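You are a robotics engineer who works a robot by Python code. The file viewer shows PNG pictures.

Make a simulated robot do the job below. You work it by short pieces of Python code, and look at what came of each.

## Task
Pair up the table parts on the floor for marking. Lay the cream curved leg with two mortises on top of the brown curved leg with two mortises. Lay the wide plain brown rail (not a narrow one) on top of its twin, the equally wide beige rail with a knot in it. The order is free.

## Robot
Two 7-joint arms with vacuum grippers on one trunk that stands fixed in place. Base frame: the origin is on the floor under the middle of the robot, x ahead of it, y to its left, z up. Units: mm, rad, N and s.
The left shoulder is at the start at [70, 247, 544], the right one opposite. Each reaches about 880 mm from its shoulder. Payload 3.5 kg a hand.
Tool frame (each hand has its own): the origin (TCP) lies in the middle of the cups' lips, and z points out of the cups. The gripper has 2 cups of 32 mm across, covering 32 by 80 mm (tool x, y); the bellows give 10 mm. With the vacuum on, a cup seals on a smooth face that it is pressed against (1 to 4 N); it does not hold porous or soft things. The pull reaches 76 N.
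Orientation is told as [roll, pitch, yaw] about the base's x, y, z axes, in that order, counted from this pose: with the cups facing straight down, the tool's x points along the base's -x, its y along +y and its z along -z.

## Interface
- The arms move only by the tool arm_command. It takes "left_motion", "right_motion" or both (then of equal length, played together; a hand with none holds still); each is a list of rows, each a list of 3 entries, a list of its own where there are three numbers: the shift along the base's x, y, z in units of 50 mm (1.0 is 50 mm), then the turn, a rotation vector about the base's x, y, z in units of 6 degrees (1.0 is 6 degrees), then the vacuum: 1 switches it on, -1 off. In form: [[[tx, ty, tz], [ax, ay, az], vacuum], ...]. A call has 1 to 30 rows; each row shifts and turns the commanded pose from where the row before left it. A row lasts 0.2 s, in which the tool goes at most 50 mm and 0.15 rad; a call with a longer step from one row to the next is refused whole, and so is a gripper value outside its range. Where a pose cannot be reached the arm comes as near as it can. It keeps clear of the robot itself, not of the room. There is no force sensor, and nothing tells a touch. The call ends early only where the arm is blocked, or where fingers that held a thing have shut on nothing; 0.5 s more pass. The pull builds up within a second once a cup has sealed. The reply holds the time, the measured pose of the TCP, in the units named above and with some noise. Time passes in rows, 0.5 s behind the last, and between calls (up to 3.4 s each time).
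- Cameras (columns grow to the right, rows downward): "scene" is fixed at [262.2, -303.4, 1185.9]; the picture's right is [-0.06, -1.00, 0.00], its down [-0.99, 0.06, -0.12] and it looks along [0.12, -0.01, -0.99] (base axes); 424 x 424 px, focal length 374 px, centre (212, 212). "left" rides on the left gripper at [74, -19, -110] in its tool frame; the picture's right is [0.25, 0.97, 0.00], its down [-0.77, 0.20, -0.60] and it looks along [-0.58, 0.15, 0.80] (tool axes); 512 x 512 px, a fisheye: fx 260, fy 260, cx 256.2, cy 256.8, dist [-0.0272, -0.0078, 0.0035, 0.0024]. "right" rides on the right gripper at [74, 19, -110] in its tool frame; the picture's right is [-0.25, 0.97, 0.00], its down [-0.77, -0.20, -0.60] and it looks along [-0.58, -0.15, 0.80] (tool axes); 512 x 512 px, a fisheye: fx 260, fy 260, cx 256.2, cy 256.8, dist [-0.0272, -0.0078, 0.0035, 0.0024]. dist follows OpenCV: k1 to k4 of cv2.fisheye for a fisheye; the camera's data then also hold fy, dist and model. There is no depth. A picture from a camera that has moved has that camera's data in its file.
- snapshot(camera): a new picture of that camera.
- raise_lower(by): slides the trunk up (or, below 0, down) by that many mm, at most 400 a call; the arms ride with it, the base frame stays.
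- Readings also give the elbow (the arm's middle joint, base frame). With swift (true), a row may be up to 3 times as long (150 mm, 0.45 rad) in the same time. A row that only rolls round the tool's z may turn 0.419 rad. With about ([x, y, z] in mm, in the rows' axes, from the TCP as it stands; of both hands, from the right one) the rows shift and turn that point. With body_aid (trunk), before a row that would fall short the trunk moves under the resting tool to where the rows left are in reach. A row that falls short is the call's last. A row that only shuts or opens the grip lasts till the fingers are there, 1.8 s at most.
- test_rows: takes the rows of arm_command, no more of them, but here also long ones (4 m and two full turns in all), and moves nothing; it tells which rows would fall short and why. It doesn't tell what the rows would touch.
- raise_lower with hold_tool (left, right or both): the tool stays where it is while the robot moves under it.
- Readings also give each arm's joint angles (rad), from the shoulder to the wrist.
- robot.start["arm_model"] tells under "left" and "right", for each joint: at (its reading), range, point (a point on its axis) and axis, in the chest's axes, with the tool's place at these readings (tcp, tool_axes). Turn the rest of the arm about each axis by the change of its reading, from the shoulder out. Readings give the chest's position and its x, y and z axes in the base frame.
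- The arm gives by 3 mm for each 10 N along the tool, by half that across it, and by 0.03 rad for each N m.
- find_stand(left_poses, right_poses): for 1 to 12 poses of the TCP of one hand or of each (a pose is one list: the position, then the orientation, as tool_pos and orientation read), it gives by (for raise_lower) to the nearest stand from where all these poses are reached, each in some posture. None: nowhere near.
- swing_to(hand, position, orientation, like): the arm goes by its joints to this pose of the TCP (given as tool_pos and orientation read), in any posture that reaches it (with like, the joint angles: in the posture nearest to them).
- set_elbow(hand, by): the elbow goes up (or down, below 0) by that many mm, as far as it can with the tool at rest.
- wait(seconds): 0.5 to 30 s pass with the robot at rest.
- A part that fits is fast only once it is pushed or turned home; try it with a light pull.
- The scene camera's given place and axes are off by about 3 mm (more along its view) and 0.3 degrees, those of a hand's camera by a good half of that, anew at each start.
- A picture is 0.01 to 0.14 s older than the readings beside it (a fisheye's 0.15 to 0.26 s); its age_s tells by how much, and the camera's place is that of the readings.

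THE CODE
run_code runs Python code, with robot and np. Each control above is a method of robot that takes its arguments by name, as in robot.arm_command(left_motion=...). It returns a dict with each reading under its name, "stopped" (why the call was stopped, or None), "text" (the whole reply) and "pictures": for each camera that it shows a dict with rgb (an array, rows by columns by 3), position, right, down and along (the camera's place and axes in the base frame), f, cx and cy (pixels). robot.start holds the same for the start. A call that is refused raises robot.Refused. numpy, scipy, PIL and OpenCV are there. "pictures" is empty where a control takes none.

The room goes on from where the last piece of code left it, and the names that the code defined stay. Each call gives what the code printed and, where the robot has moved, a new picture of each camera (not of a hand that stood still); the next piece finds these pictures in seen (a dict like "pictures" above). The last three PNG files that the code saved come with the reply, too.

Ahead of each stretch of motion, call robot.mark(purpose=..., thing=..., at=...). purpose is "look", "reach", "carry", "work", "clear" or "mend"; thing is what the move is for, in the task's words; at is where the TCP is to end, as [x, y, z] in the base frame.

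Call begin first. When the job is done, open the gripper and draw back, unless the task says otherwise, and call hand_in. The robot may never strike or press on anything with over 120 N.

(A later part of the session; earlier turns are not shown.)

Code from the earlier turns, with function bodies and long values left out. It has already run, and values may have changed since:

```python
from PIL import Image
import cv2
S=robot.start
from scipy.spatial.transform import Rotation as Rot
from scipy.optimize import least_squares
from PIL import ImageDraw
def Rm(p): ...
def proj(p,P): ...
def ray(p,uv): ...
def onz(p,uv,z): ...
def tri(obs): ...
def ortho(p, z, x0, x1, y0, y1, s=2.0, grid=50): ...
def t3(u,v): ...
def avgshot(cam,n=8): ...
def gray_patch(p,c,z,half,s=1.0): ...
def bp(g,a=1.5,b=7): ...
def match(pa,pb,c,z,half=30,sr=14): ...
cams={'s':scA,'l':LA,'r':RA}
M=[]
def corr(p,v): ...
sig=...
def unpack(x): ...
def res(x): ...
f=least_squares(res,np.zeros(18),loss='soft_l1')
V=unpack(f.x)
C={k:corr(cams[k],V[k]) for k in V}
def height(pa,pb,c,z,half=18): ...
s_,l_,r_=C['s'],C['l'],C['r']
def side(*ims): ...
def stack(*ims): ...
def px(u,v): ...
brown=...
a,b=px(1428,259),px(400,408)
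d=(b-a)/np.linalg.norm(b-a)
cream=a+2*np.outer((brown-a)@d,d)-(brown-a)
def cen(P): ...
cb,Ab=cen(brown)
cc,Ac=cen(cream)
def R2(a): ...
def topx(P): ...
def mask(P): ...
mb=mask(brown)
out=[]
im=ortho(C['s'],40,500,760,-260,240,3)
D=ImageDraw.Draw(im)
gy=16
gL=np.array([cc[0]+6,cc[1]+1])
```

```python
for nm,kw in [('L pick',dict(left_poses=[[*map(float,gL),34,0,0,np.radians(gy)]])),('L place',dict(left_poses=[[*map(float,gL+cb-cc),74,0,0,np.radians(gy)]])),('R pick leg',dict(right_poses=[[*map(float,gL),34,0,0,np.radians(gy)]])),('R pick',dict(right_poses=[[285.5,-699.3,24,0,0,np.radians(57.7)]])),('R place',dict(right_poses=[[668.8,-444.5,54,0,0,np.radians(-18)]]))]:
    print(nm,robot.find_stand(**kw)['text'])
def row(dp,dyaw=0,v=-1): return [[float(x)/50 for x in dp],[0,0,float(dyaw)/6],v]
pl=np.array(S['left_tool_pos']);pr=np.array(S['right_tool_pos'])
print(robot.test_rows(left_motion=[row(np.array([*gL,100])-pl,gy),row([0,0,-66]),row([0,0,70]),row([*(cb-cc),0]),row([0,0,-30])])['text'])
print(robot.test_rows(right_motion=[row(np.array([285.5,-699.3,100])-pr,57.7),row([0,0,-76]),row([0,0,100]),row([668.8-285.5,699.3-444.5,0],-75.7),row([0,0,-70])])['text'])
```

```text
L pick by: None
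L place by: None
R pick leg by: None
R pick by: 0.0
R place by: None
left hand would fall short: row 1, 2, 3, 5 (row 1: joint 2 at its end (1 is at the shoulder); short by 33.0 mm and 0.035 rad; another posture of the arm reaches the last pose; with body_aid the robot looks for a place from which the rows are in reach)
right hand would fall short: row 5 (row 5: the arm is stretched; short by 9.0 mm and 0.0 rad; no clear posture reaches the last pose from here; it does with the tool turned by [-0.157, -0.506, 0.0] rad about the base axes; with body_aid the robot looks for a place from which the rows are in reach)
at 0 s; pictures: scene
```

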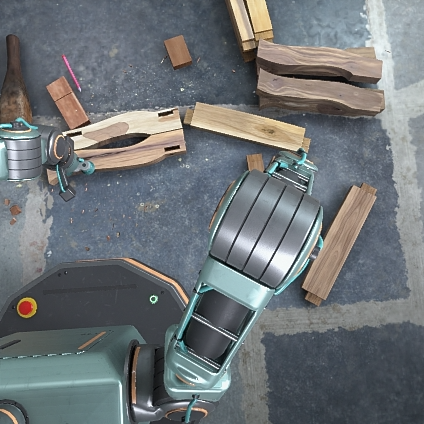

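```python
AM=S['arm_model']
def fk(h,q,cz=543.7):
    m=AM[h]; Rr=np.eye(3); t=np.zeros(3); pts=[]
    for i in range(7):
        p=np.array(m['point'][i]);ax=np.array(m['axis'][i]);ax=ax/np.linalg.norm(ax)
        pts.append(Rr@p+t+[0,0,cz])
        Ri=Rot.from_rotvec(ax*(q[i]-m['at'][i])).as_matrix()
        t=t+Rr@(p-Ri@p); Rr=Rr@Ri
    return Rr@np.array(m['tcp'])+t+[0,0,cz],Rr@np.array(m['tool_axes']).T,pts
R0=np.diag([-1.,1,-1])
def Rt(yaw,roll=0,pitch=0): return Rot.from_euler('xyz',[roll,pitch,yaw],degrees=True).as_matrix()@R0
def ik(h,pos,Rg,q0,cz,mg=0.03):
    rg=np.array(AM[h]['range']); lo,hi=rg[:,0]+mg,rg[:,1]-mg
    def f(q):
        p,Rr,_=fk(h,q,cz); return np.concatenate([p-pos,300*Rot.from_matrix(Rr@Rg.T).as_rotvec(),0.05*(q-q0)])
    s=least_squares(f,np.clip(q0,lo+1e-4,hi-1e-4),bounds=(lo,hi)); return s.x,np.linalg.norm(s.fun[:3]),np.linalg.norm(s.fun[3:6])/300
rng=np.random.default_rng(0)
def explore(h,pos,yaw,cz,n=12):
    rg=np.array(AM[h]['range']); o=[]
    for i in range(n):
        q0=np.array(AM[h]['at']) if i==0 else rng.uniform(rg[:,0],rg[:,1])
        q,e,a=ik(h,np.array(pos,float),Rt(yaw),q0,cz); o.append((round(e,1),round(a,3),q.round(2).tolist(),fk(h,q,cz)[2][3].round().tolist()))
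    print(h,pos,yaw,cz); print('  from start',o[0])
    for x in sorted(o[1:])[:5]: print('  ',x)
for cz in (543.7,504):
    explore('left',[690,-15,35],16,cz); explore('left',[607,-27,75],16,cz); explore('right',[690,-15,35],16,cz); explore('right',[669,-444.5,55],-18,cz)
```

```text
left [690, -15, 35] 16 543.7
  from start (np.float64(39.1), np.float64(0.072), [1.18, -0.37, -0.15, 0.18, -0.0, -0.96, 0.68], [367.0, 121.0, 387.0])
   (np.float64(27.6), np.float64(0.517), [1.06, -0.37, -2.54, 0.06, -0.51, 0.77, -2.97], [378.0, 134.0, 399.0])
   (np.float64(39.1), np.float64(0.072), [1.18, -0.37, -0.15, 0.18, -0.0, -0.96, 0.68], [367.0, 121.0, 387.0])
   (np.float64(39.1), np.float64(0.072), [1.18, -0.37, -0.15, 0.18, -0.0, -0.96, 0.68], [367.0, 121.0, 387.0])
   (np.float64(39.1), np.float64(0.072), [1.18, -0.37, -0.15, 0.18, -0.0, -0.96, 0.68], [367.0, 121.0, 387.0])
   (np.float64(39.1), np.float64(0.072), [1.18, -0.37, -0.15, 0.18, -0.0, -0.96, 0.68], [367.0, 121.0, 387.0])
left [607, -27, 75] 16 543.7
  from start (np.float64(1.8), np.float64(0.005), [1.4, -0.37, 0.53, 0.59, 0.74, -0.63, 0.05], [387.0, 103.0, 461.0])
   (np.float64(0.0), np.float64(0.0), [1.13, -0.33, 2.45, 0.06, 0.93, 0.95, -1.44], [380.0, 111.0, 425.0])
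   (np.float64(1.8), np.float64(0.005), [1.4, -0.37, 0.53, 0.59, 0.74, -0.63, 0.05], [387.0, 103.0, 461.0])
   (np.float64(1.8), np.float64(0.005), [1.4, -0.37, 0.53, 0.59, 0.74, -0.63, 0.05], [387.0, 103.0, 461.0])
   (np.float64(1.8), np.float64(0.005), [1.4, -0.37, 0.53, 0.59, 0.74, -0.63, 0.05], [387.0, 103.0, 461.0])
   (np.float64(1.8), np.float64(0.005), [1.4, -0.37, 0.53, 0.59, 0.74, -0.63, 0.05], [387.0, 103.0, 461.0])
right [690, -15, 35] 16 543.7
  from start (np.float64(31.3), np.float64(0.058), [1.18, -0.33, -0.13, 0.18, 0.0, -0.96, 0.08], [372.0, -134.0, 386.0])
   (np.float64(31.3), np.float64(0.058), [1.18, -0.33, -0.13, 0.18, 0.0, -0.96, 0.08], [372.0, -134.0, 386.0])
   (np.float64(31.3), np.float64(0.058), [1.18, -0.33, -0.13, 0.18, 0.0, -0.96, 0.08], [372.0, -134.0, 386.0])
   (np.float64(31.3), np.float64(0.058), [1.18, -0.33, -0.13, 0.18, 0.0, -0.96, 0.08], [372.0, -134.0, 386.0])
   (np.float64(31.3), np.float64(0.058), [1.18, -0.33, -0.13, 0.18, 0.0, -0.96, 0.08], [372.0, -134.0, 386.0])
   (np.float64(39.9), np.float64(0.104), [1.08, -0.25, 2.54, 0.09, 0.66, 0.93, -2.32], [384.0, -142.0, 405.0])
right [669, -444.5, 55] -18 543.7
  from start (np.float64(3.3), np.float64(0.006), [1.2, 0.3, 0.12, 0.18, 0.0, -1.03, -0.01], [378.0, -348.0, 390.0])
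   (np.float64(3.3), np.float64(0.006), [1.2, 0.3, 0.12, 0.18, 0.0, -1.03, -0.01], [378.0, -348.0, 390.0])
   (np.float64(3.3), np.float64(0.006), [1.2, 0.3, 0.12, 0.18, 0.0, -1.03, -0.01], [378.0, -348.0, 390.0])
   (np.float64(3.3), np.float64(0.006), [1.2, 0.3, 0.12, 0.18, 0.0, -1.03, -0.01], [378.0, -348.0, 390.0])
   (np.float64(3.3), np.float64(0.006), [1.2, 0.3, 0.12, 0.18, 0.0, -1.03, -0.01], [378.0, -348.0, 390.0])
   (np.float64(3.3), np.float64(0.006), [1.2, 0.3, 0.12, 0.18, 0.0, -1.03, -0.01], [378.0, -348.0, 390.0])
left [690, -15, 35] 16 504
  from start (np.float64(26.4), np.float64(0.051), [1.23, -0.37, -0.15, 0.16, -0.04, -1.04, 0.71], [374.0, 121.0, 362.0])
   (np.float64(26.4), np.float64(0.051), [1.23, -0.37, -0.15, 0.16, -0.04, -1.04, 0.71], [374.0, 121.0, 362.0])
   (np.float64(26.4), np.float64(0.051), [1.23, -0.37, -0.15, 0.16, -0.04, -1.04, 0.71], [374.0, 121.0, 362.0])
   (np.float64(26.4), np.float64(0.051), [1.23, -0.37, -0.15, 0.16, -0.04, -1.04, 0.71], [374.0, 121.0, 362.0])
   (np.float64(26.4), np.float64(0.051), [1.23, -0.37, -0.15, 0.16, -0.04, -1.04, 0.71], [374.0, 121.0, 362.0])
   (np.float64(26.4), np.float64(0.051), [1.23, -0.37, -0.15, 0.16, -0.04, -1.04, 0.71], [374.0, 121.0, 362.0])
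left [607, -27, 75] 16 504
  from start (np.float64(0.0), np.float64(0.0), [1.57, -0.36, 0.45, 0.81, 0.59, -0.66, 0.25], [399.0, 109.0, 475.0])
   (np.float64(0.0), np.float64(0.0), [1.18, -0.3, 2.34, 0.18, 1.2, 0.89, -1.15], [387.0, 119.0, 397.0])
   (np.float64(0.0), np.float64(0.0), [1.4, -0.34, 0.88, 0.5, 1.09, -0.45, -0.28], [390.0, 104.0, 429.0])
   (np.float64(0.0), np.float64(0.0), [1.44, -0.33, 0.8, 0.58, 1.01, -0.5, -0.18], [394.0, 109.0, 438.0])
   (np.float64(0.0), np.float64(0.0), [1.55, -0.35, 0.51, 0.79, 0.67, -0.64, 0.17], [400.0, 111.0, 470.0])
   (np.float64(0.0), np.float64(0.0), [1.55, -0.35, 0.52, 0.78, 0.67, -0.64, 0.17], [400.0, 111.0, 469.0])
right [690, -15, 35] 16 504
  from start (np.float64(18.5), np.float64(0.035), [1.24, -0.34, -0.11, 0.18, 0.0, -1.04, 0.08], [379.0, -131.0, 364.0])
   (np.float64(18.5), np.float64(0.035), [1.24, -0.34, -0.11, 0.18, 0.0, -1.04, 0.08], [379.0, -131.0, 364.0])
   (np.float64(18.5), np.float64(0.035), [1.24, -0.34, -0.11, 0.18, 0.0, -1.04, 0.08], [379.0, -131.0, 364.0])
   (np.float64(18.5), np.float64(0.035), [1.24, -0.34, -0.11, 0.18, 0.0, -1.04, 0.08], [379.0, -131.0, 364.0])
   (np.float64(18.5), np.float64(0.035), [1.24, -0.34, -0.11, 0.18, 0.0, -1.04, 0.08], [379.0, -131.0, 364.0])
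   (np.float64(18.5), np.float64(0.035), [1.24, -0.34, -0.11, 0.18, 0.0, -1.04, 0.08], [379.0, -131.0, 364.0])
right [669, -444.5, 55] -18 504
  from start (np.float64(0.0), np.float64(0.0), [1.44, 0.32, 0.05, 0.55, 0.01, -0.9, -0.01], [403.0, -357.0, 429.0])
   (np.float64(0.0), np.float64(0.0), [1.29, 0.33, -0.23, 0.24, -0.58, -0.98, 0.56], [384.0, -370.0, 383.0])
   (np.float64(0.0), np.float64(0.0), [1.35, 0.31, 0.38, 0.36, 0.52, -0.93, -0.5], [399.0, -344.0, 401.0])
   (np.float64(0.0), np.float64(0.0), [1.4, 0.33, 0.29, 0.46, 0.38, -0.9, -0.36], [401.0, -352.0, 416.0])
   (np.float64(0.0), np.float64(0.0), [1.41, 0.33, 0.24, 0.49, 0.31, -0.9, -0.29], [402.0, -354.0, 421.0])
   (np.float64(0.0), np.float64(0.0), [1.44, 0.32, 0.08, 0.55, 0.05, -0.9, -0.05], [403.0, -357.0, 428.0])
at 0 s; pictures: none, as the robot has not moved
```

```python
def ease(n): t=np.linspace(0,1,n+1); return 0.5-0.5*np.cos(np.pi*t)
def bez(P,n):
    P=np.array(P,float); t=np.linspace(0,1,400)[:,None]; Q=[p[None,:]+0*t for p in P]
    while len(Q)>1: Q=[(1-t)*Q[i]+t*Q[i+1] for i in range(len(Q)-1)]
    Q=Q[0]; w=np.array([1,1,1,4.])[:Q.shape[1]]; s=np.r_[0,np.cumsum(np.linalg.norm(np.diff(Q,axis=0)*w,axis=1))]; s/=s[-1]
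    return np.stack([np.interp(ease(n),s,Q[:,k]) for k in range(Q.shape[1])],1)
def rows(W,v):
    d=np.diff(W,axis=0); assert np.linalg.norm(d[:,:3],axis=1).max()<=50 and np.abs(d[:,3]).max()<8.5,(np.linalg.norm(d[:,:3],axis=1).max(),np.abs(d[:,3]).max())
    return [row(x[:3],x[3],v) for x in d]
robot.mark(purpose='reach',thing='wide plain brown rail',at=[285.5,-699.3,25])
r=robot.raise_lower(by=-40); print(r['text'])
cR=np.array([*r['right_tool_pos'],0.]); cL=np.array([*r['left_tool_pos'],0.])
pre=np.array([285.5,-699.3,75,57.7])
W=bez([cR,[285.5,-699.3,200,57.7],pre],14); rr=rows(W,-1)
t=robot.test_rows(right_motion=rr+[row([0,0,-50]),row([0,0,90]),row([668.8-285.5,699.3-444.5,0],-75.7),row([0,0,-65])]); print(t)
```

```text
time_s: 1.1
left_tool_pos: [491.5, -0.4, 280.8]
left_orientation: [0.0, 0.0, 0.002]
left_joint angles: [2.206, -0.086, 0.808, 1.723, 0.681, -0.518, 0.225]
left_elbow: [366.3, 193.2, 696.7]
right_tool_pos: [403.6, -450.0, 276.6]
right_orientation: [0.0, 0.002, 0.001]
right_joint angles: [2.529, 0.269, -0.499, 2.124, -0.091, -0.36, -0.524]
right_elbow: [288.3, -356.0, 767.3]
trunk travel left (down, up): [0.0, 840.0]
chest position: [0.8, -0.4, 503.9]
chest axes: [[1.0, -0.0001, -0.0003], [0.0001, 1.0, 0.0002], [0.0003, -0.0002, 1.0]]
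{'stopped': None, 'text': 'every row is in reach', 'every row is in reach': '', 'pictures': {}}
at 1 s; pictures: scene, right, left
```

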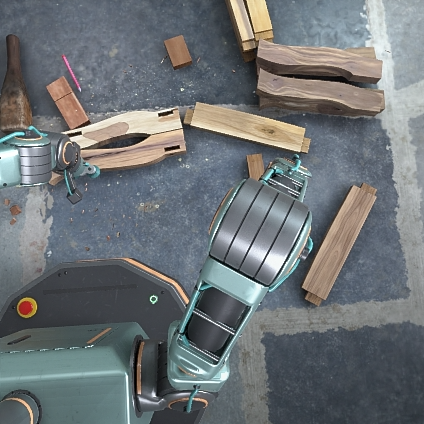

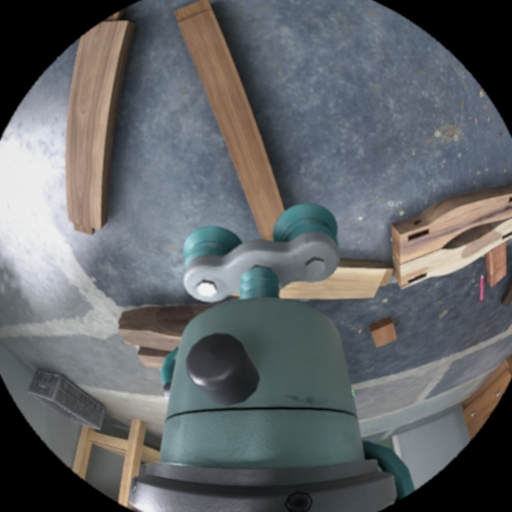

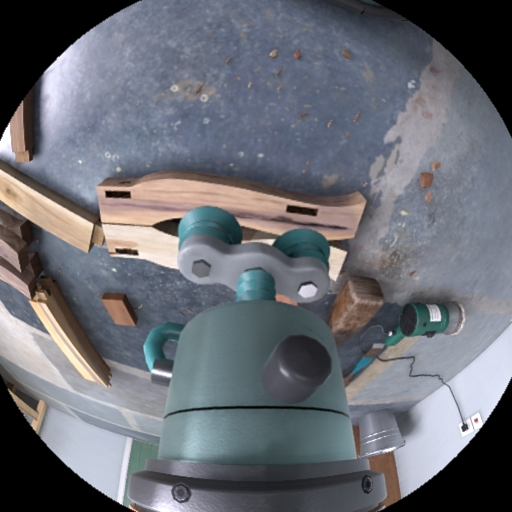

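```python
P1=dict(seen)
r=robot.arm_command(right_motion=rr); print(r['text']); cR=pre.copy()
Rn,_,_=avgshot('right',4); R2c=corr(Rn,V['r']); s2,_,_=avgshot('scene',3); s2=corr(s2,V['s'])
side(ortho(C['s'],30,80,500,-870,-530,2.2),ortho(R2c,30,80,500,-870,-530,2.2)).save('a.png')
ortho(s2,30,540,800,-700,-200,3).save('b.png')
for c in [(240,-685),(180,-630),(380,-765),(330,-745)]:
    print(c,height(C['r'],R2c,c,30,22), match(C['r'],R2c,c,30,22,10))
```

```text
time_s: 4.4
left_tool_pos: [491.4, -0.5, 280.7]
left_orientation: [0.0, 0.0, 0.0]
left_joint angles: [2.206, -0.086, 0.808, 1.723, 0.681, -0.517, 0.225]
left_elbow: [366.3, 193.2, 696.7]
right_tool_pos: [284.9, -697.1, 74.7]
right_orientation: [-0.003, -0.006, 1.004]
right_joint angles: [1.918, 0.89, -0.656, 1.456, -0.4, -0.323, -1.876]
right_elbow: [278.4, -538.0, 554.9]
right joints allow a turn about the tool's z of: [5.585, -1.745]
trunk travel left (down, up): [0.0, 840.0]
chest position: [0.7, -0.4, 503.9]
chest axes: [[1.0, -0.0001, -0.0001], [0.0001, 1.0, 0.0002], [0.0001, -0.0002, 1.0]]
(240, -685) (0.88, (array([ 240.8, -684.6,   30.9]), [array([0. , 0.3]), array([ 0.9, -0.4])])) (np.float32(0.878829), array([1.51273426, 0.62278056]), array([93.48758218, 99.86778549]), array([322.8435993 , 175.58916532]))
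(180, -630) (0.95, (array([ 180.9, -629.2,   31.5]), [array([0.1, 0.2]), array([ 0.4, -0.2])])) (np.float32(0.951277), array([0.8463963 , 1.83585969]), array([109.29850445,  55.04057504]), array([427.48308344, 178.86932199]))
(380, -765) (0.9, (array([ 380.5, -764.2,   32.6]), [array([-0.3,  0.6]), array([ 1.5, -0.5])])) (np.float32(0.9010352), array([ 4.50951126, -0.32862025]), array([ 90.16367355, 184.85730018]), array([114.81854873, 242.0702654 ]))
(330, -745) None None
at 4 s; pictures: scene, right, a.png, b.png
```

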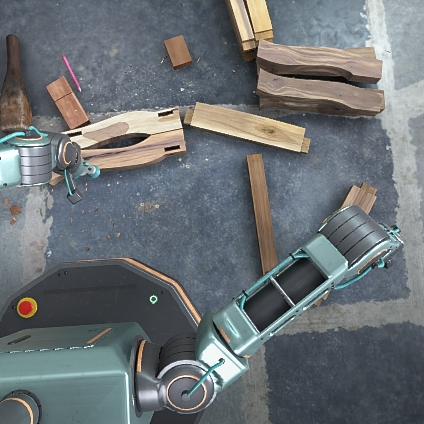

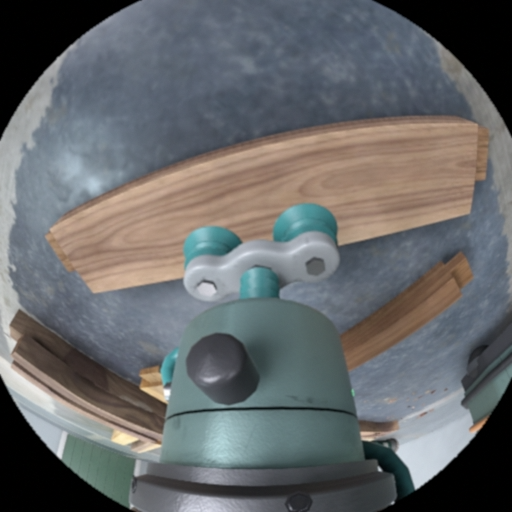

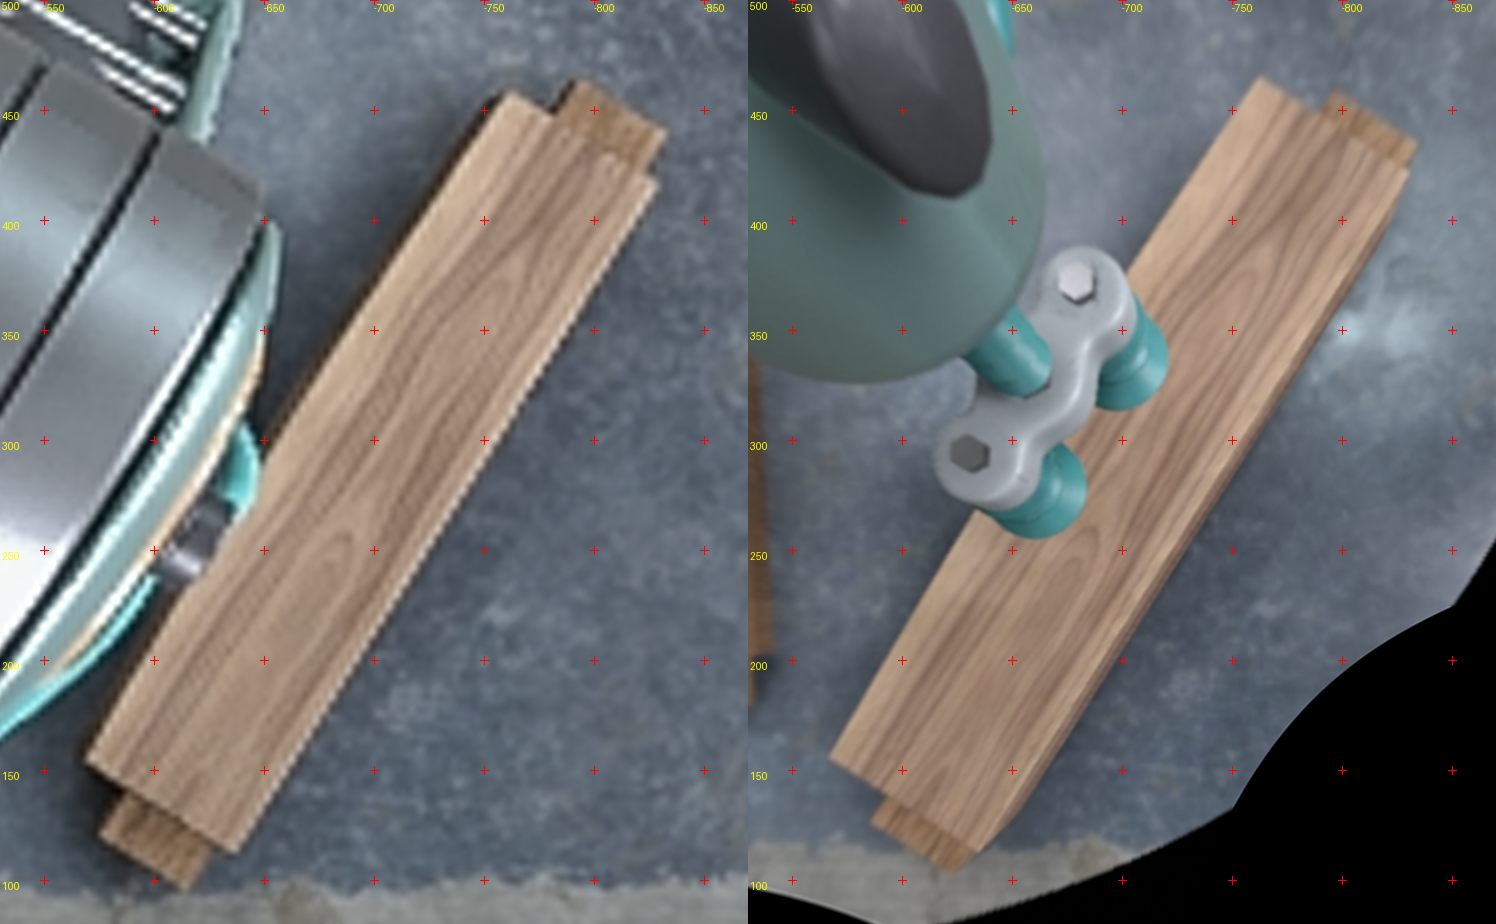

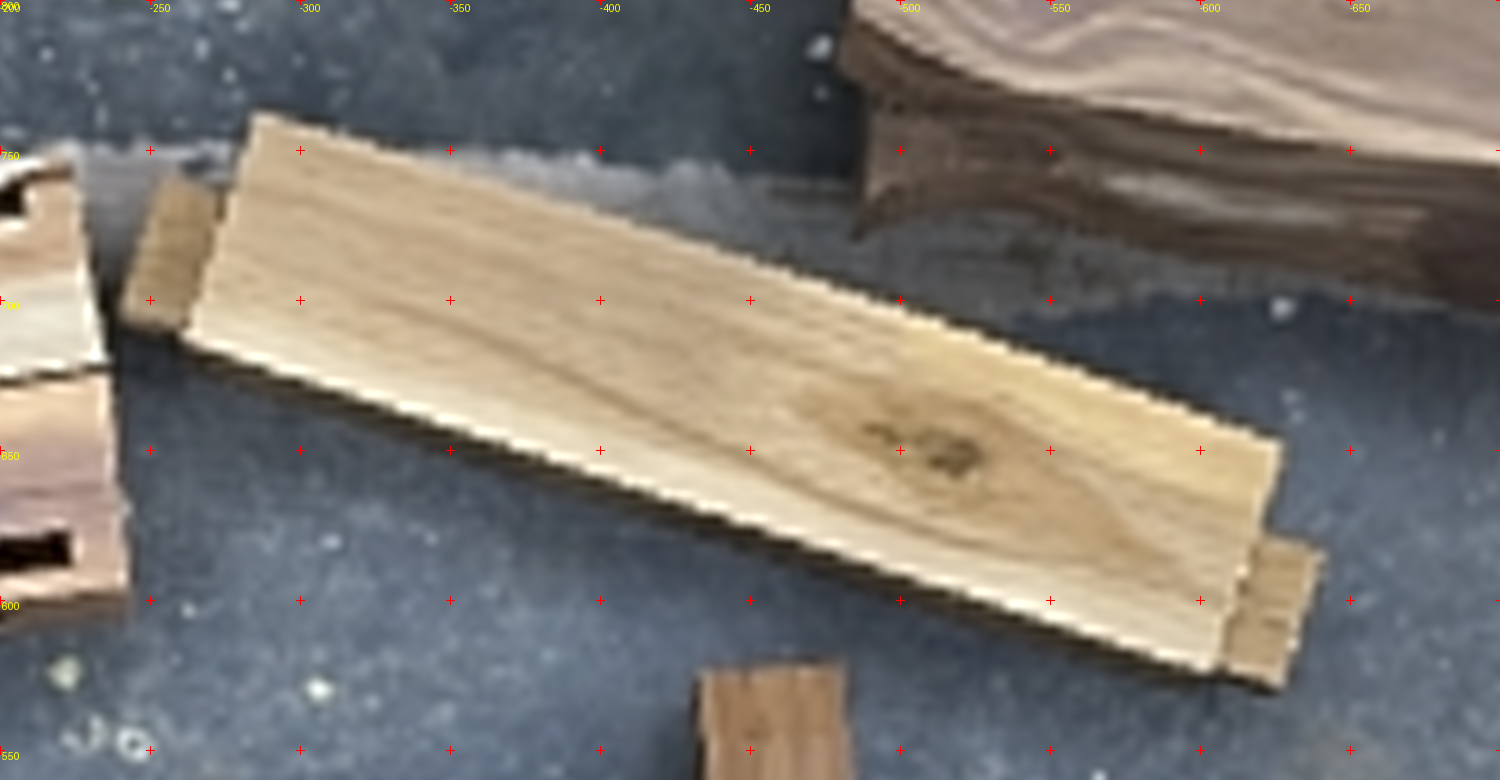

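```python
g=cR+[1.5,-1.5,-50,0]
rr=rows(bez([cR,g],6),-1)
for x in rr[-2:]: x[2]=1
rr+=[row([0,0,0],0,1)]*2
r=robot.arm_command(right_motion=rr); print(r['text']); cR=g; gripR=r
Rg,_,_=avgshot('right',4)
def crop(p,box=(120,120,400,340),k=3): im=Image.fromarray(p['rgb']).crop(box); return im.resize((im.width*k,im.height*k),Image.LANCZOS)
side(crop(Rn),crop(Rg)).save('a.png')
```

```text
time_s: 6.1
left_tool_pos: [491.3, -0.1, 280.6]
left_orientation: [-0.002, 0.0, 0.0]
left_joint angles: [2.208, -0.086, 0.808, 1.723, 0.681, -0.518, 0.225]
left_elbow: [369.2, 193.2, 698.7]
right_tool_pos: [286.4, -699.6, 29.0]
right_orientation: [-0.002, 0.001, 1.004]
right_joint angles: [1.737, 0.939, -0.478, 1.337, -0.36, -0.316, -1.866]
right_elbow: [271.9, -539.9, 509.3]
right joints allow a turn about the tool's z of: [5.585, -1.92]
trunk travel left (down, up): [0.0, 840.0]
chest position: [-0.9, 0.2, 503.9]
chest axes: [[1.0, 0.0, 0.0005], [0.0, 1.0, -0.0016], [-0.0005, 0.0016, 1.0]]
at 6 s; pictures: scene, right, a.png
```

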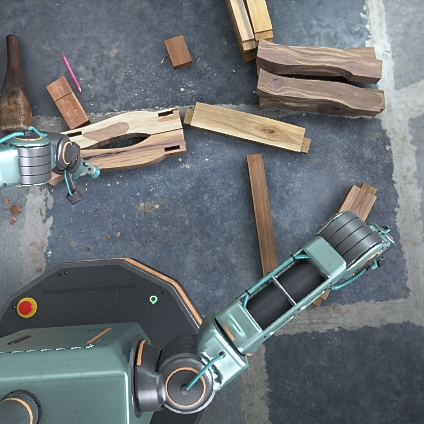

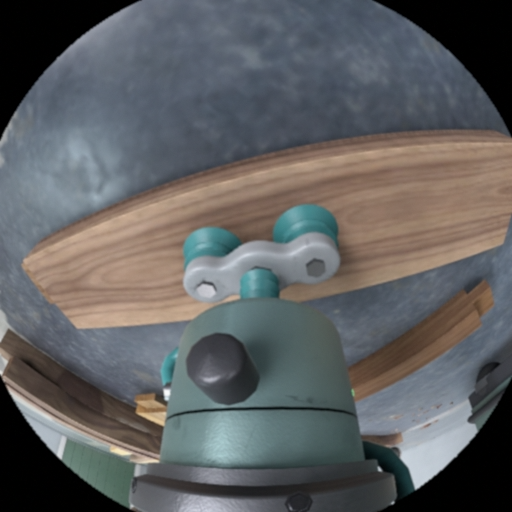

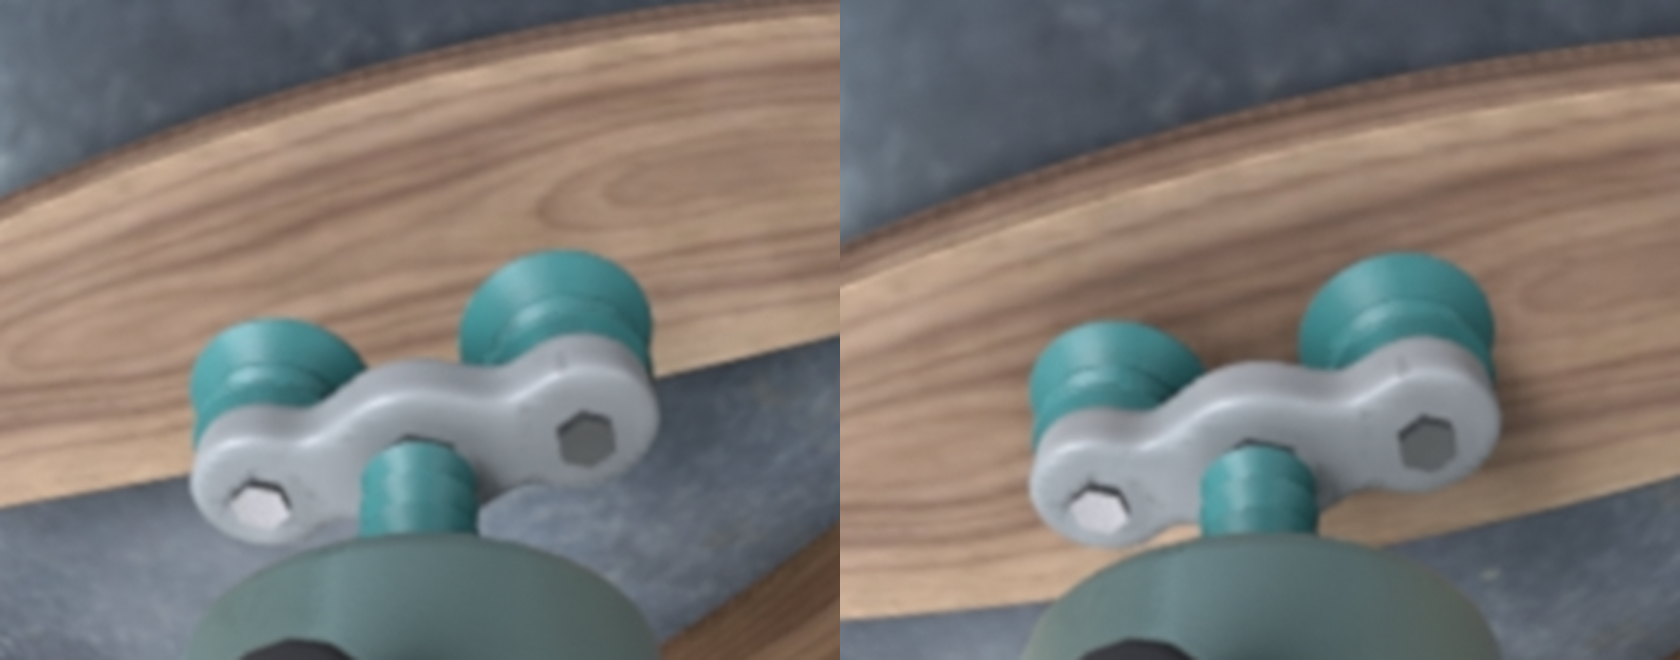

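```python
robot.mark(purpose='carry',thing='wide plain brown rail',at=[669,-444.5,59])
g=cR+[4,4,65,0]
r=robot.arm_command(right_motion=rows(bez([cR,cR+[0,0,40,0],g],5),1)); print(r['text']); cR=g; liftR=r
Rl,_,_=avgshot('right',4); Rlc=corr(Rl,V['r']); Rgc=corr(Rg,V['r'])
side(crop(Rg),crop(Rl)).save('a.png')
side(ortho(Rgc,30,80,500,-870,-530,2.2),ortho(Rlc,r['right_tool_pos'][2],80,500,-870,-530,2.2)).save('b.png')
```

```text
time_s: 7.5
left_tool_pos: [491.5, -0.5, 280.7]
left_orientation: [0.0, 0.0, 0.0]
left_joint angles: [2.208, -0.086, 0.808, 1.723, 0.681, -0.52, 0.225]
left_elbow: [369.2, 193.2, 698.7]
right_tool_pos: [290.0, -695.0, 90.1]
right_orientation: [-0.005, 0.005, 1.001]
right_joint angles: [1.976, 0.862, -0.695, 1.494, -0.386, -0.326, -1.876]
right_elbow: [278.4, -533.2, 568.5]
right joints allow a turn about the tool's z of: [5.585, -1.745]
trunk travel left (down, up): [0.0, 840.0]
chest position: [-0.0, -0.3, 502.8]
chest axes: [[1.0, 0.0, -0.0003], [0.0, 1.0, 0.0004], [0.0003, -0.0004, 1.0]]
at 7 s; pictures: scene, right, a.png, b.png
```

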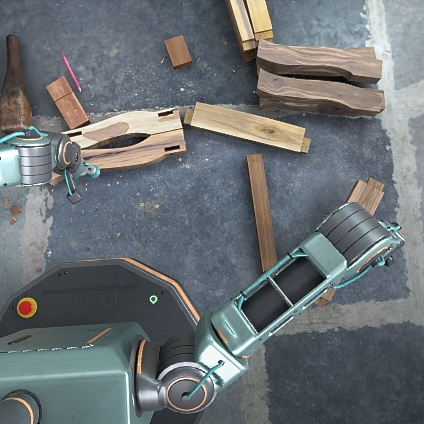

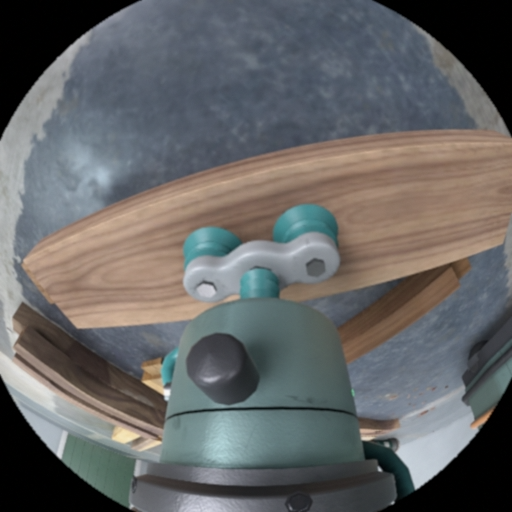

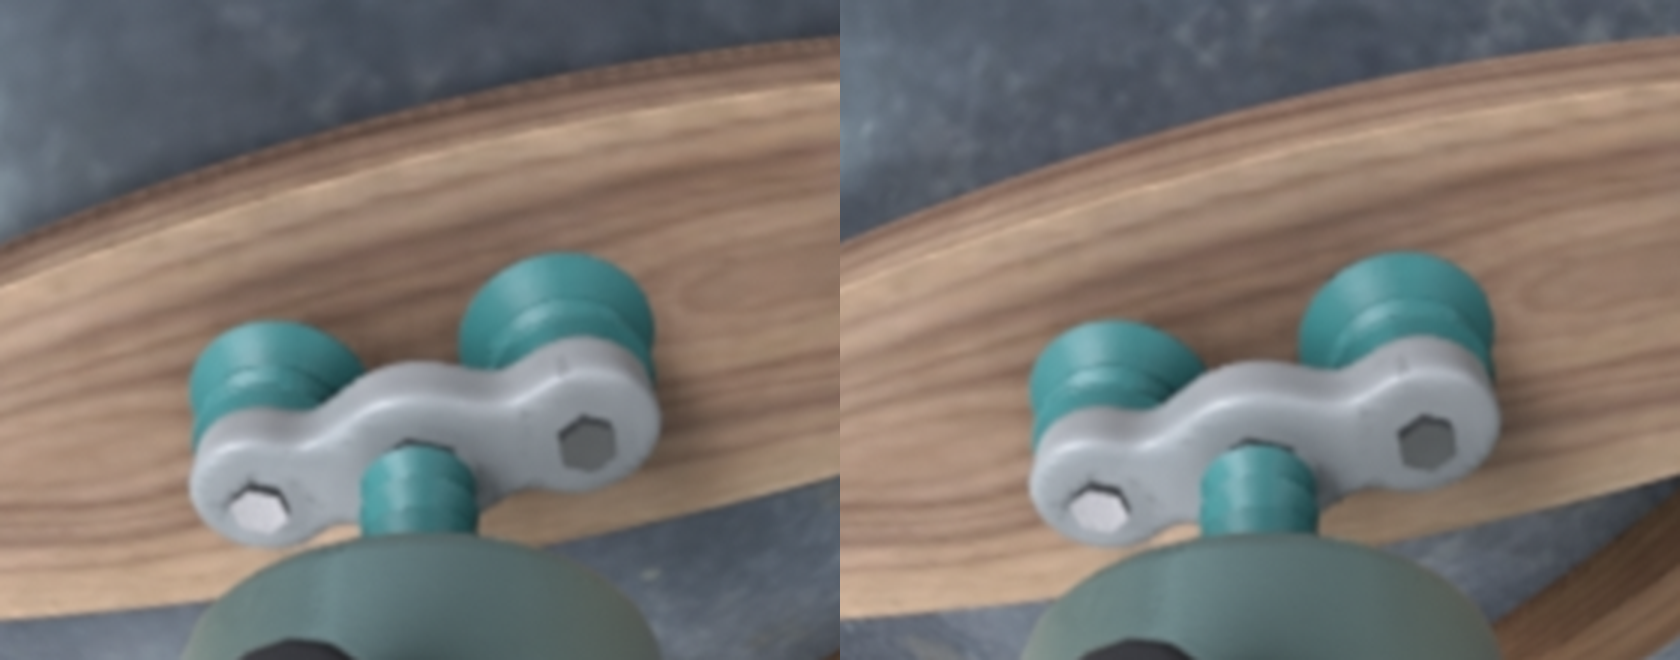

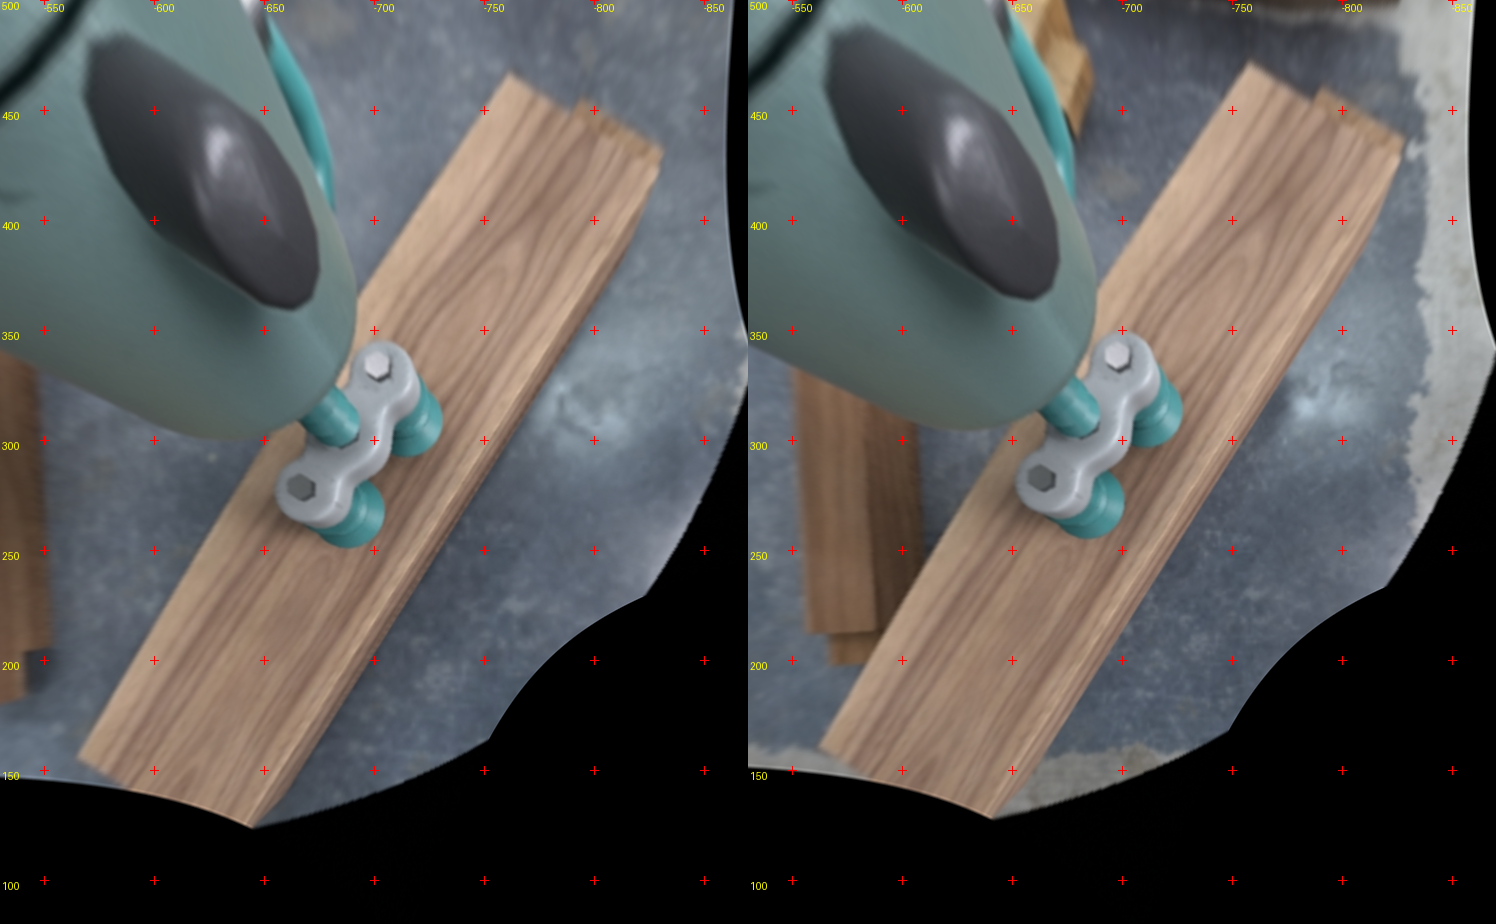

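```python
g=np.array([667.5,-444.5,80,-18.0])
W=bez([cR,[340,-650,135,35],[560,-450,130,-18],g],20)
def railpoly(w): return w[:2]+np.array([[40,200],[-40,200],[-40,-200],[40,-200]])@R2(w[3]).T
stackedge=[(725,-480),(735,-540),(715,-650),(705,-750),(700,-860)]
print([round(min(-cv2.pointPolygonTest(railpoly(w).astype(np.float32),p,True) for p in stackedge)) for w in W]); print(W.round()[:,2])
rr=rows(W,1); t=robot.test_rows(right_motion=rr+[row([0,0,-23],0,1)]); print(t['text'])
if 'every row' in t['text']:
    r=robot.arm_command(right_motion=rr); print(r['text']); cR=g
    Rp,_,_=avgshot('right',4); Rpc=corr(Rp,V['r']); s3,_,_=avgshot('scene',3); s3=corr(s3,V['s'])
    zt=r['right_tool_pos'][2]
    stack(ortho(s2,30,540,800,-700,-200,2.5),ortho(s3,zt+1,540,800,-700,-200,2.5)).save('a.png')
    stack(ortho(Rpc,32,540,800,-700,-200,2.5),ortho(Rpc,zt+3,540,800,-700,-200,2.5)).save('b.png')
```

```text
[224, 224, 222, 219, 215, 209, 202, 195, 187, 179, 171, 163, 156, 142, 114, 89, 68, 51, 37, 29, 26]
[ 90.  91.  95.  99. 104. 109. 114. 117. 119. 121. 121. 120. 117. 114.
 109. 104.  98.  91.  85.  81.  80.]
every row is in reach
time_s: 12.1
left_tool_pos: [491.5, -0.4, 280.4]
left_orientation: [0.0, 0.0, 0.002]
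left_joint angles: [2.208, -0.086, 0.808, 1.723, 0.681, -0.518, 0.225]
left_elbow: [369.2, 193.2, 698.7]
right_tool_pos: [668.3, -442.2, 79.9]
right_orientation: [0.001, 0.005, -0.312]
right_joint angles: [1.539, 0.337, 0.143, 0.675, 0.199, -0.859, -0.18]
right_elbow: [408.6, -361.1, 461.8]
right joints allow a turn about the tool's z of: [3.665, -3.665]
trunk travel left (down, up): [0.0, 840.0]
chest position: [0.2, -0.3, 502.9]
chest axes: [[1.0, 0.0, -0.0007], [0.0, 1.0, 0.0003], [0.0007, -0.0003, 1.0]]
at 12 s; pictures: scene, right, a.png, b.png
```

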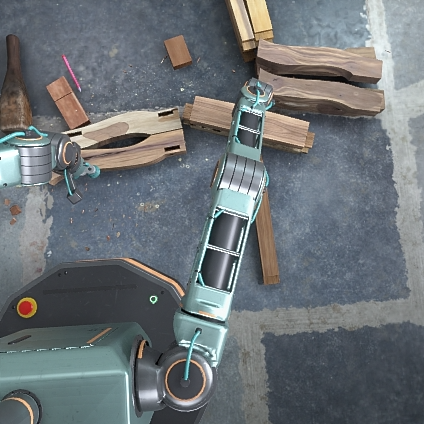

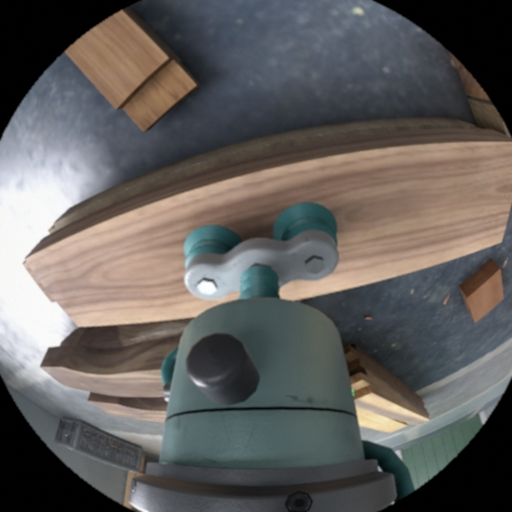

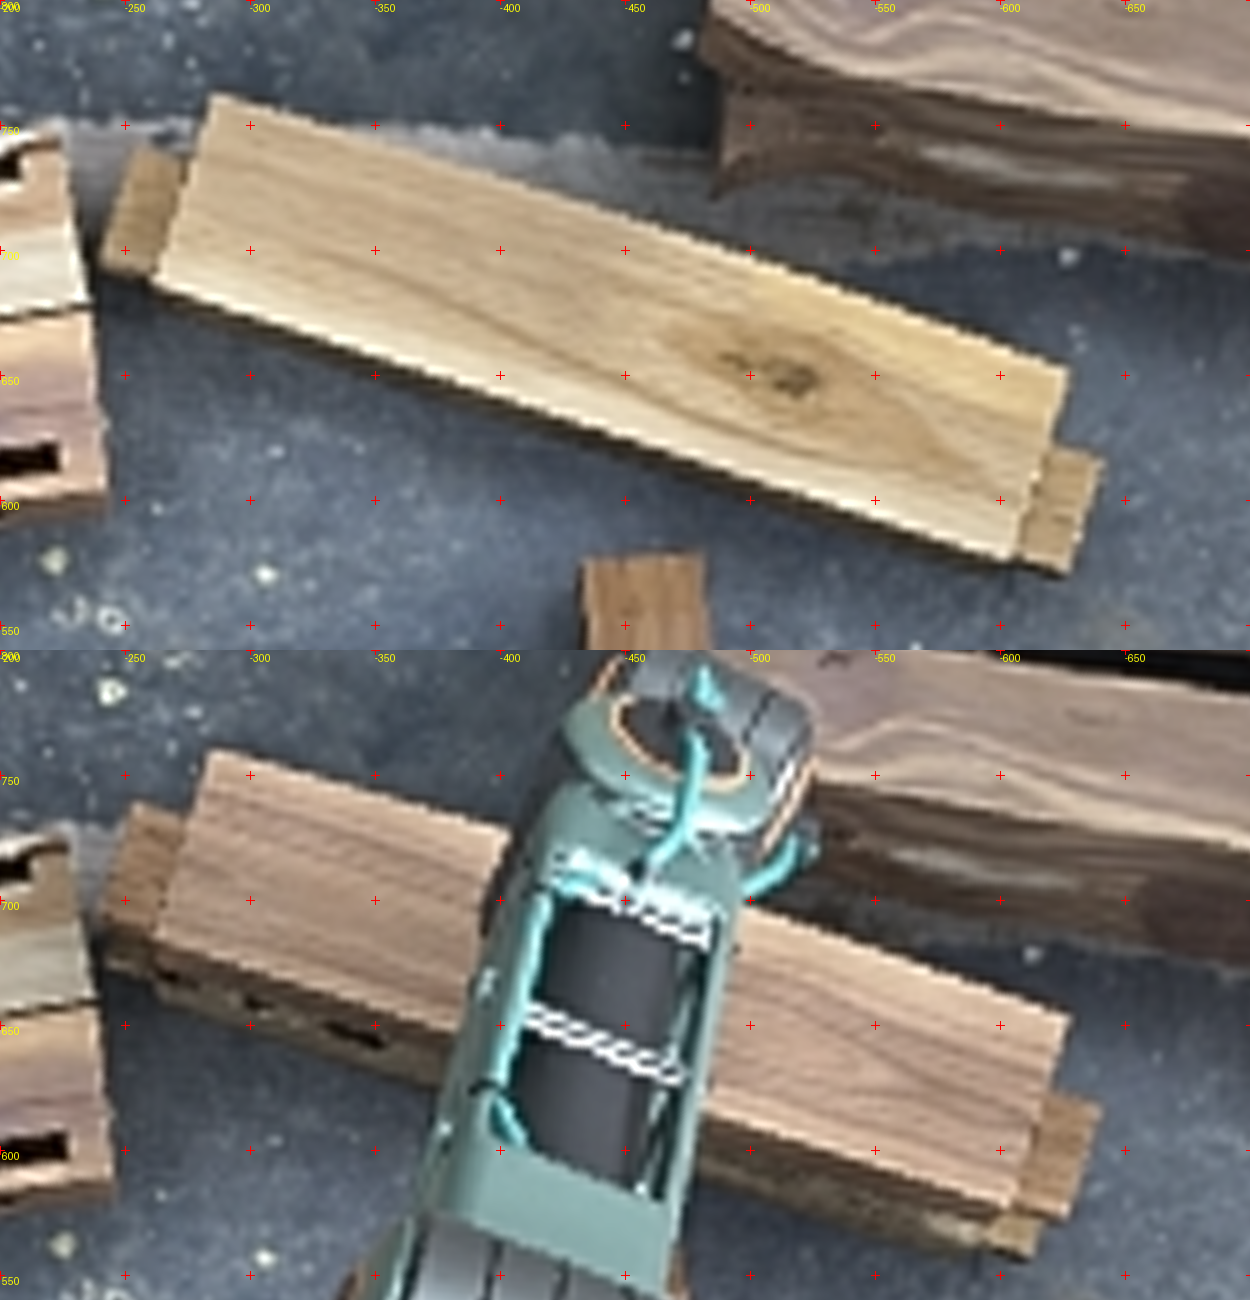

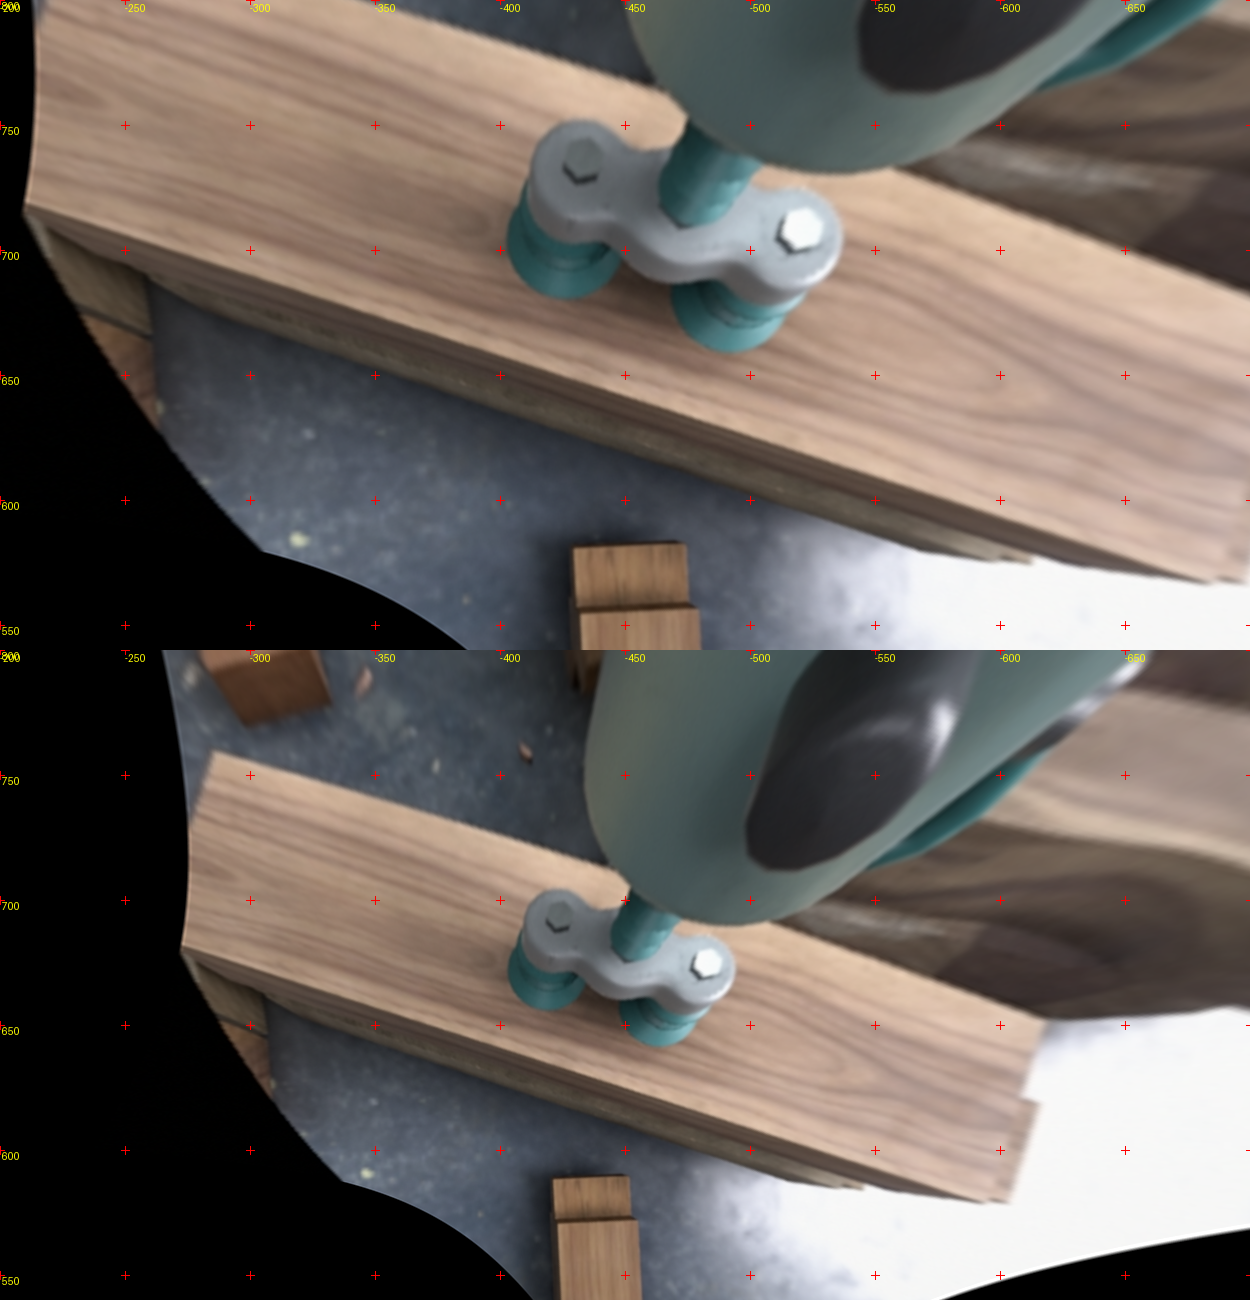

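```python
g=cR+[0.8,0,-22.5,-0.3]
r=robot.arm_command(right_motion=rows(bez([cR,g],5),1)); print(r['text']); cR=g
def margin(p,yaw):
    o=[]
    morts=[np.array([px(1203,97),px(1345,78),px(1350,112),px(1206,132)]),np.array([px(325,240),px(470,225),px(474,260),px(330,275)])]
    for s in (-24,24):
        q=tuple(map(float,np.array(p)+R2(yaw)@[0,s]))
        o.append(round(min([cv2.pointPolygonTest(cream.astype(np.float32),q,True)]+[-cv2.pointPolygonTest(m.astype(np.float32),q,True) for m in morts])-16,1))
    return o
for h,p,yaw in [('left',(668,35),16),('left',(664,45),16),('left',(660,55),18),('left',(654,168),0),('right',(695,-110),0),('right',(692,-130),0),('right',(692,-150),4),('right',(694,-180),8)]:
    q,e,a=ik(h,np.array([*p,37.]),Rt(yaw),np.array(r[h+'_joint angles']),504)
    print(h,p,margin(p,yaw),q.round(2),round(e,1),robot.find_stand(**{h+'_poses':[[*p,36,0,0,np.radians(yaw)]]})['text'])
```

```text
time_s: 13.3
left_tool_pos: [491.3, -0.3, 280.8]
left_orientation: [0.0, 0.0, 0.002]
left_joint angles: [2.208, -0.086, 0.808, 1.723, 0.681, -0.518, 0.225]
left_elbow: [369.2, 193.2, 698.7]
right_tool_pos: [668.7, -441.7, 60.9]
right_orientation: [0.002, -0.004, -0.317]
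right_joint angles: [1.464, 0.328, 0.154, 0.583, 0.183, -0.876, -0.166]
right_elbow: [404.9, -357.3, 439.3]
right joints allow a turn about the tool's z of: [3.491, -3.491]
trunk travel left (down, up): [0.0, 840.0]
chest position: [-0.3, -0.0, 503.2]
chest axes: [[1.0, 0.0001, 0.0004], [-0.0001, 1.0, -0.0005], [-0.0004, 0.0004, 1.0]]
left (668, 35) [5.8, 6.3] [ 1.27 -0.33 -0.03  0.27  0.13 -1.02  0.5 ] 0.0 by: None
left (664, 45) [4.8, 5.2] [ 1.35 -0.32  0.11  0.42  0.29 -0.92  0.33] 0.0 by: None
left (660, 55) [4.7, 3.3] [ 1.39 -0.29  0.2   0.51  0.38 -0.85  0.27] 0.0 by: None
left (654, 168) [4.0, -1.6] [ 1.53 -0.05  0.32  0.84  0.4  -0.64 -0.22] 0.0 by: 0.0
right (695, -110) [17.1, 9.4] [ 1.24 -0.2  -0.07  0.18  0.   -1.06  0.21] 2.6 by: None
right (692, -130) [9.3, 8.2] [ 1.31 -0.18  0.06  0.32  0.18 -0.99  0.01] 0.0 by: None
right (692, -150) [7.8, 10.5] [ 1.35 -0.15  0.09  0.41  0.2  -0.93 -0.1 ] 0.0 by: None
right (694, -180) [8.2, 10.0] [ 1.38 -0.1   0.09  0.46  0.17 -0.91 -0.19] 0.0 by: None
at 13 s; pictures: scene, right
```

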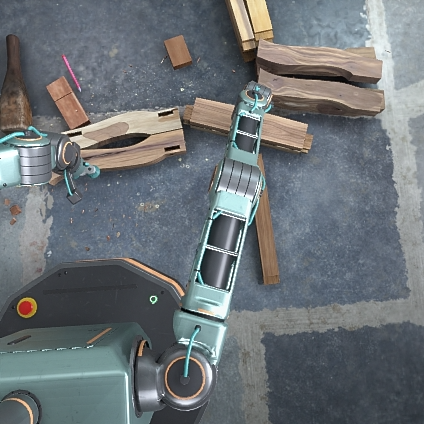

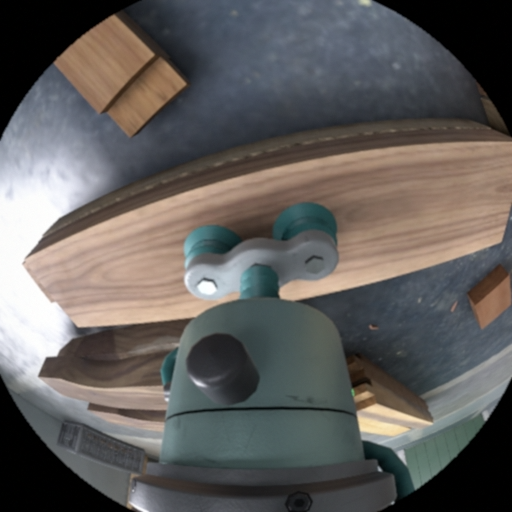

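```python
shift=np.array([-81.5,-12.0])
for h,p,yaw in [('left',(668,35),16),('left',(664,45),16),('left',(660,55),18),('left',(654,168),0),('left',(652,170),5),('right',(695,-110),0),('right',(692,-130),0),('right',(692,-150),4),('right',(694,-180),8),('right',(691,-180),8)]:
    c=cL if h=='left' else cR
    pre=np.array([*p,70,yaw])
    W=bez([c,[*p,150,yaw],pre],12) if h=='left' else bez([c,c+[0,0,80,0],[*p,140,yaw],pre],12)
    rr=rows(W,-1)+[row([0,0,-34]),row([0,0,64]),row([*shift,0]),row([0,0,-24])]
    print(h,p,margin(p,yaw),robot.test_rows(**{h+'_motion':rr})['text'])
s4,_,_=avgshot('scene',3); s4=corr(s4,V['s'])
im=ortho(s4,40,500,760,-260,240,3); ImageDraw.Draw(im).polygon([tuple(q) for q in topx(cream)],outline='blue'); im.save('a.png')
```

```text
left (668, 35) [5.8, 6.3] every row is in reach
left (664, 45) [4.8, 5.2] every row is in reach
left (660, 55) [4.7, 3.3] every row is in reach
left (654, 168) [4.0, -1.6] every row is in reach
left (652, 170) [5.5, -4.1] every row is in reach
right (695, -110) [17.1, 9.4] right hand would fall short: row 13 (row 13: the arm is stretched; short by 6.0 mm and 0.0 rad; another posture of the arm reaches the last pose; with body_aid the robot looks for a place from which the rows are in reach)
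right (692, -130) [9.3, 8.2] every row is in reach
right (692, -150) [7.8, 10.5] every row is in reach
right (694, -180) [8.2, 10.0] every row is in reach
right (691, -180) [7.8, 8.1] every row is in reach
at 13 s; pictures: scene, a.png
```

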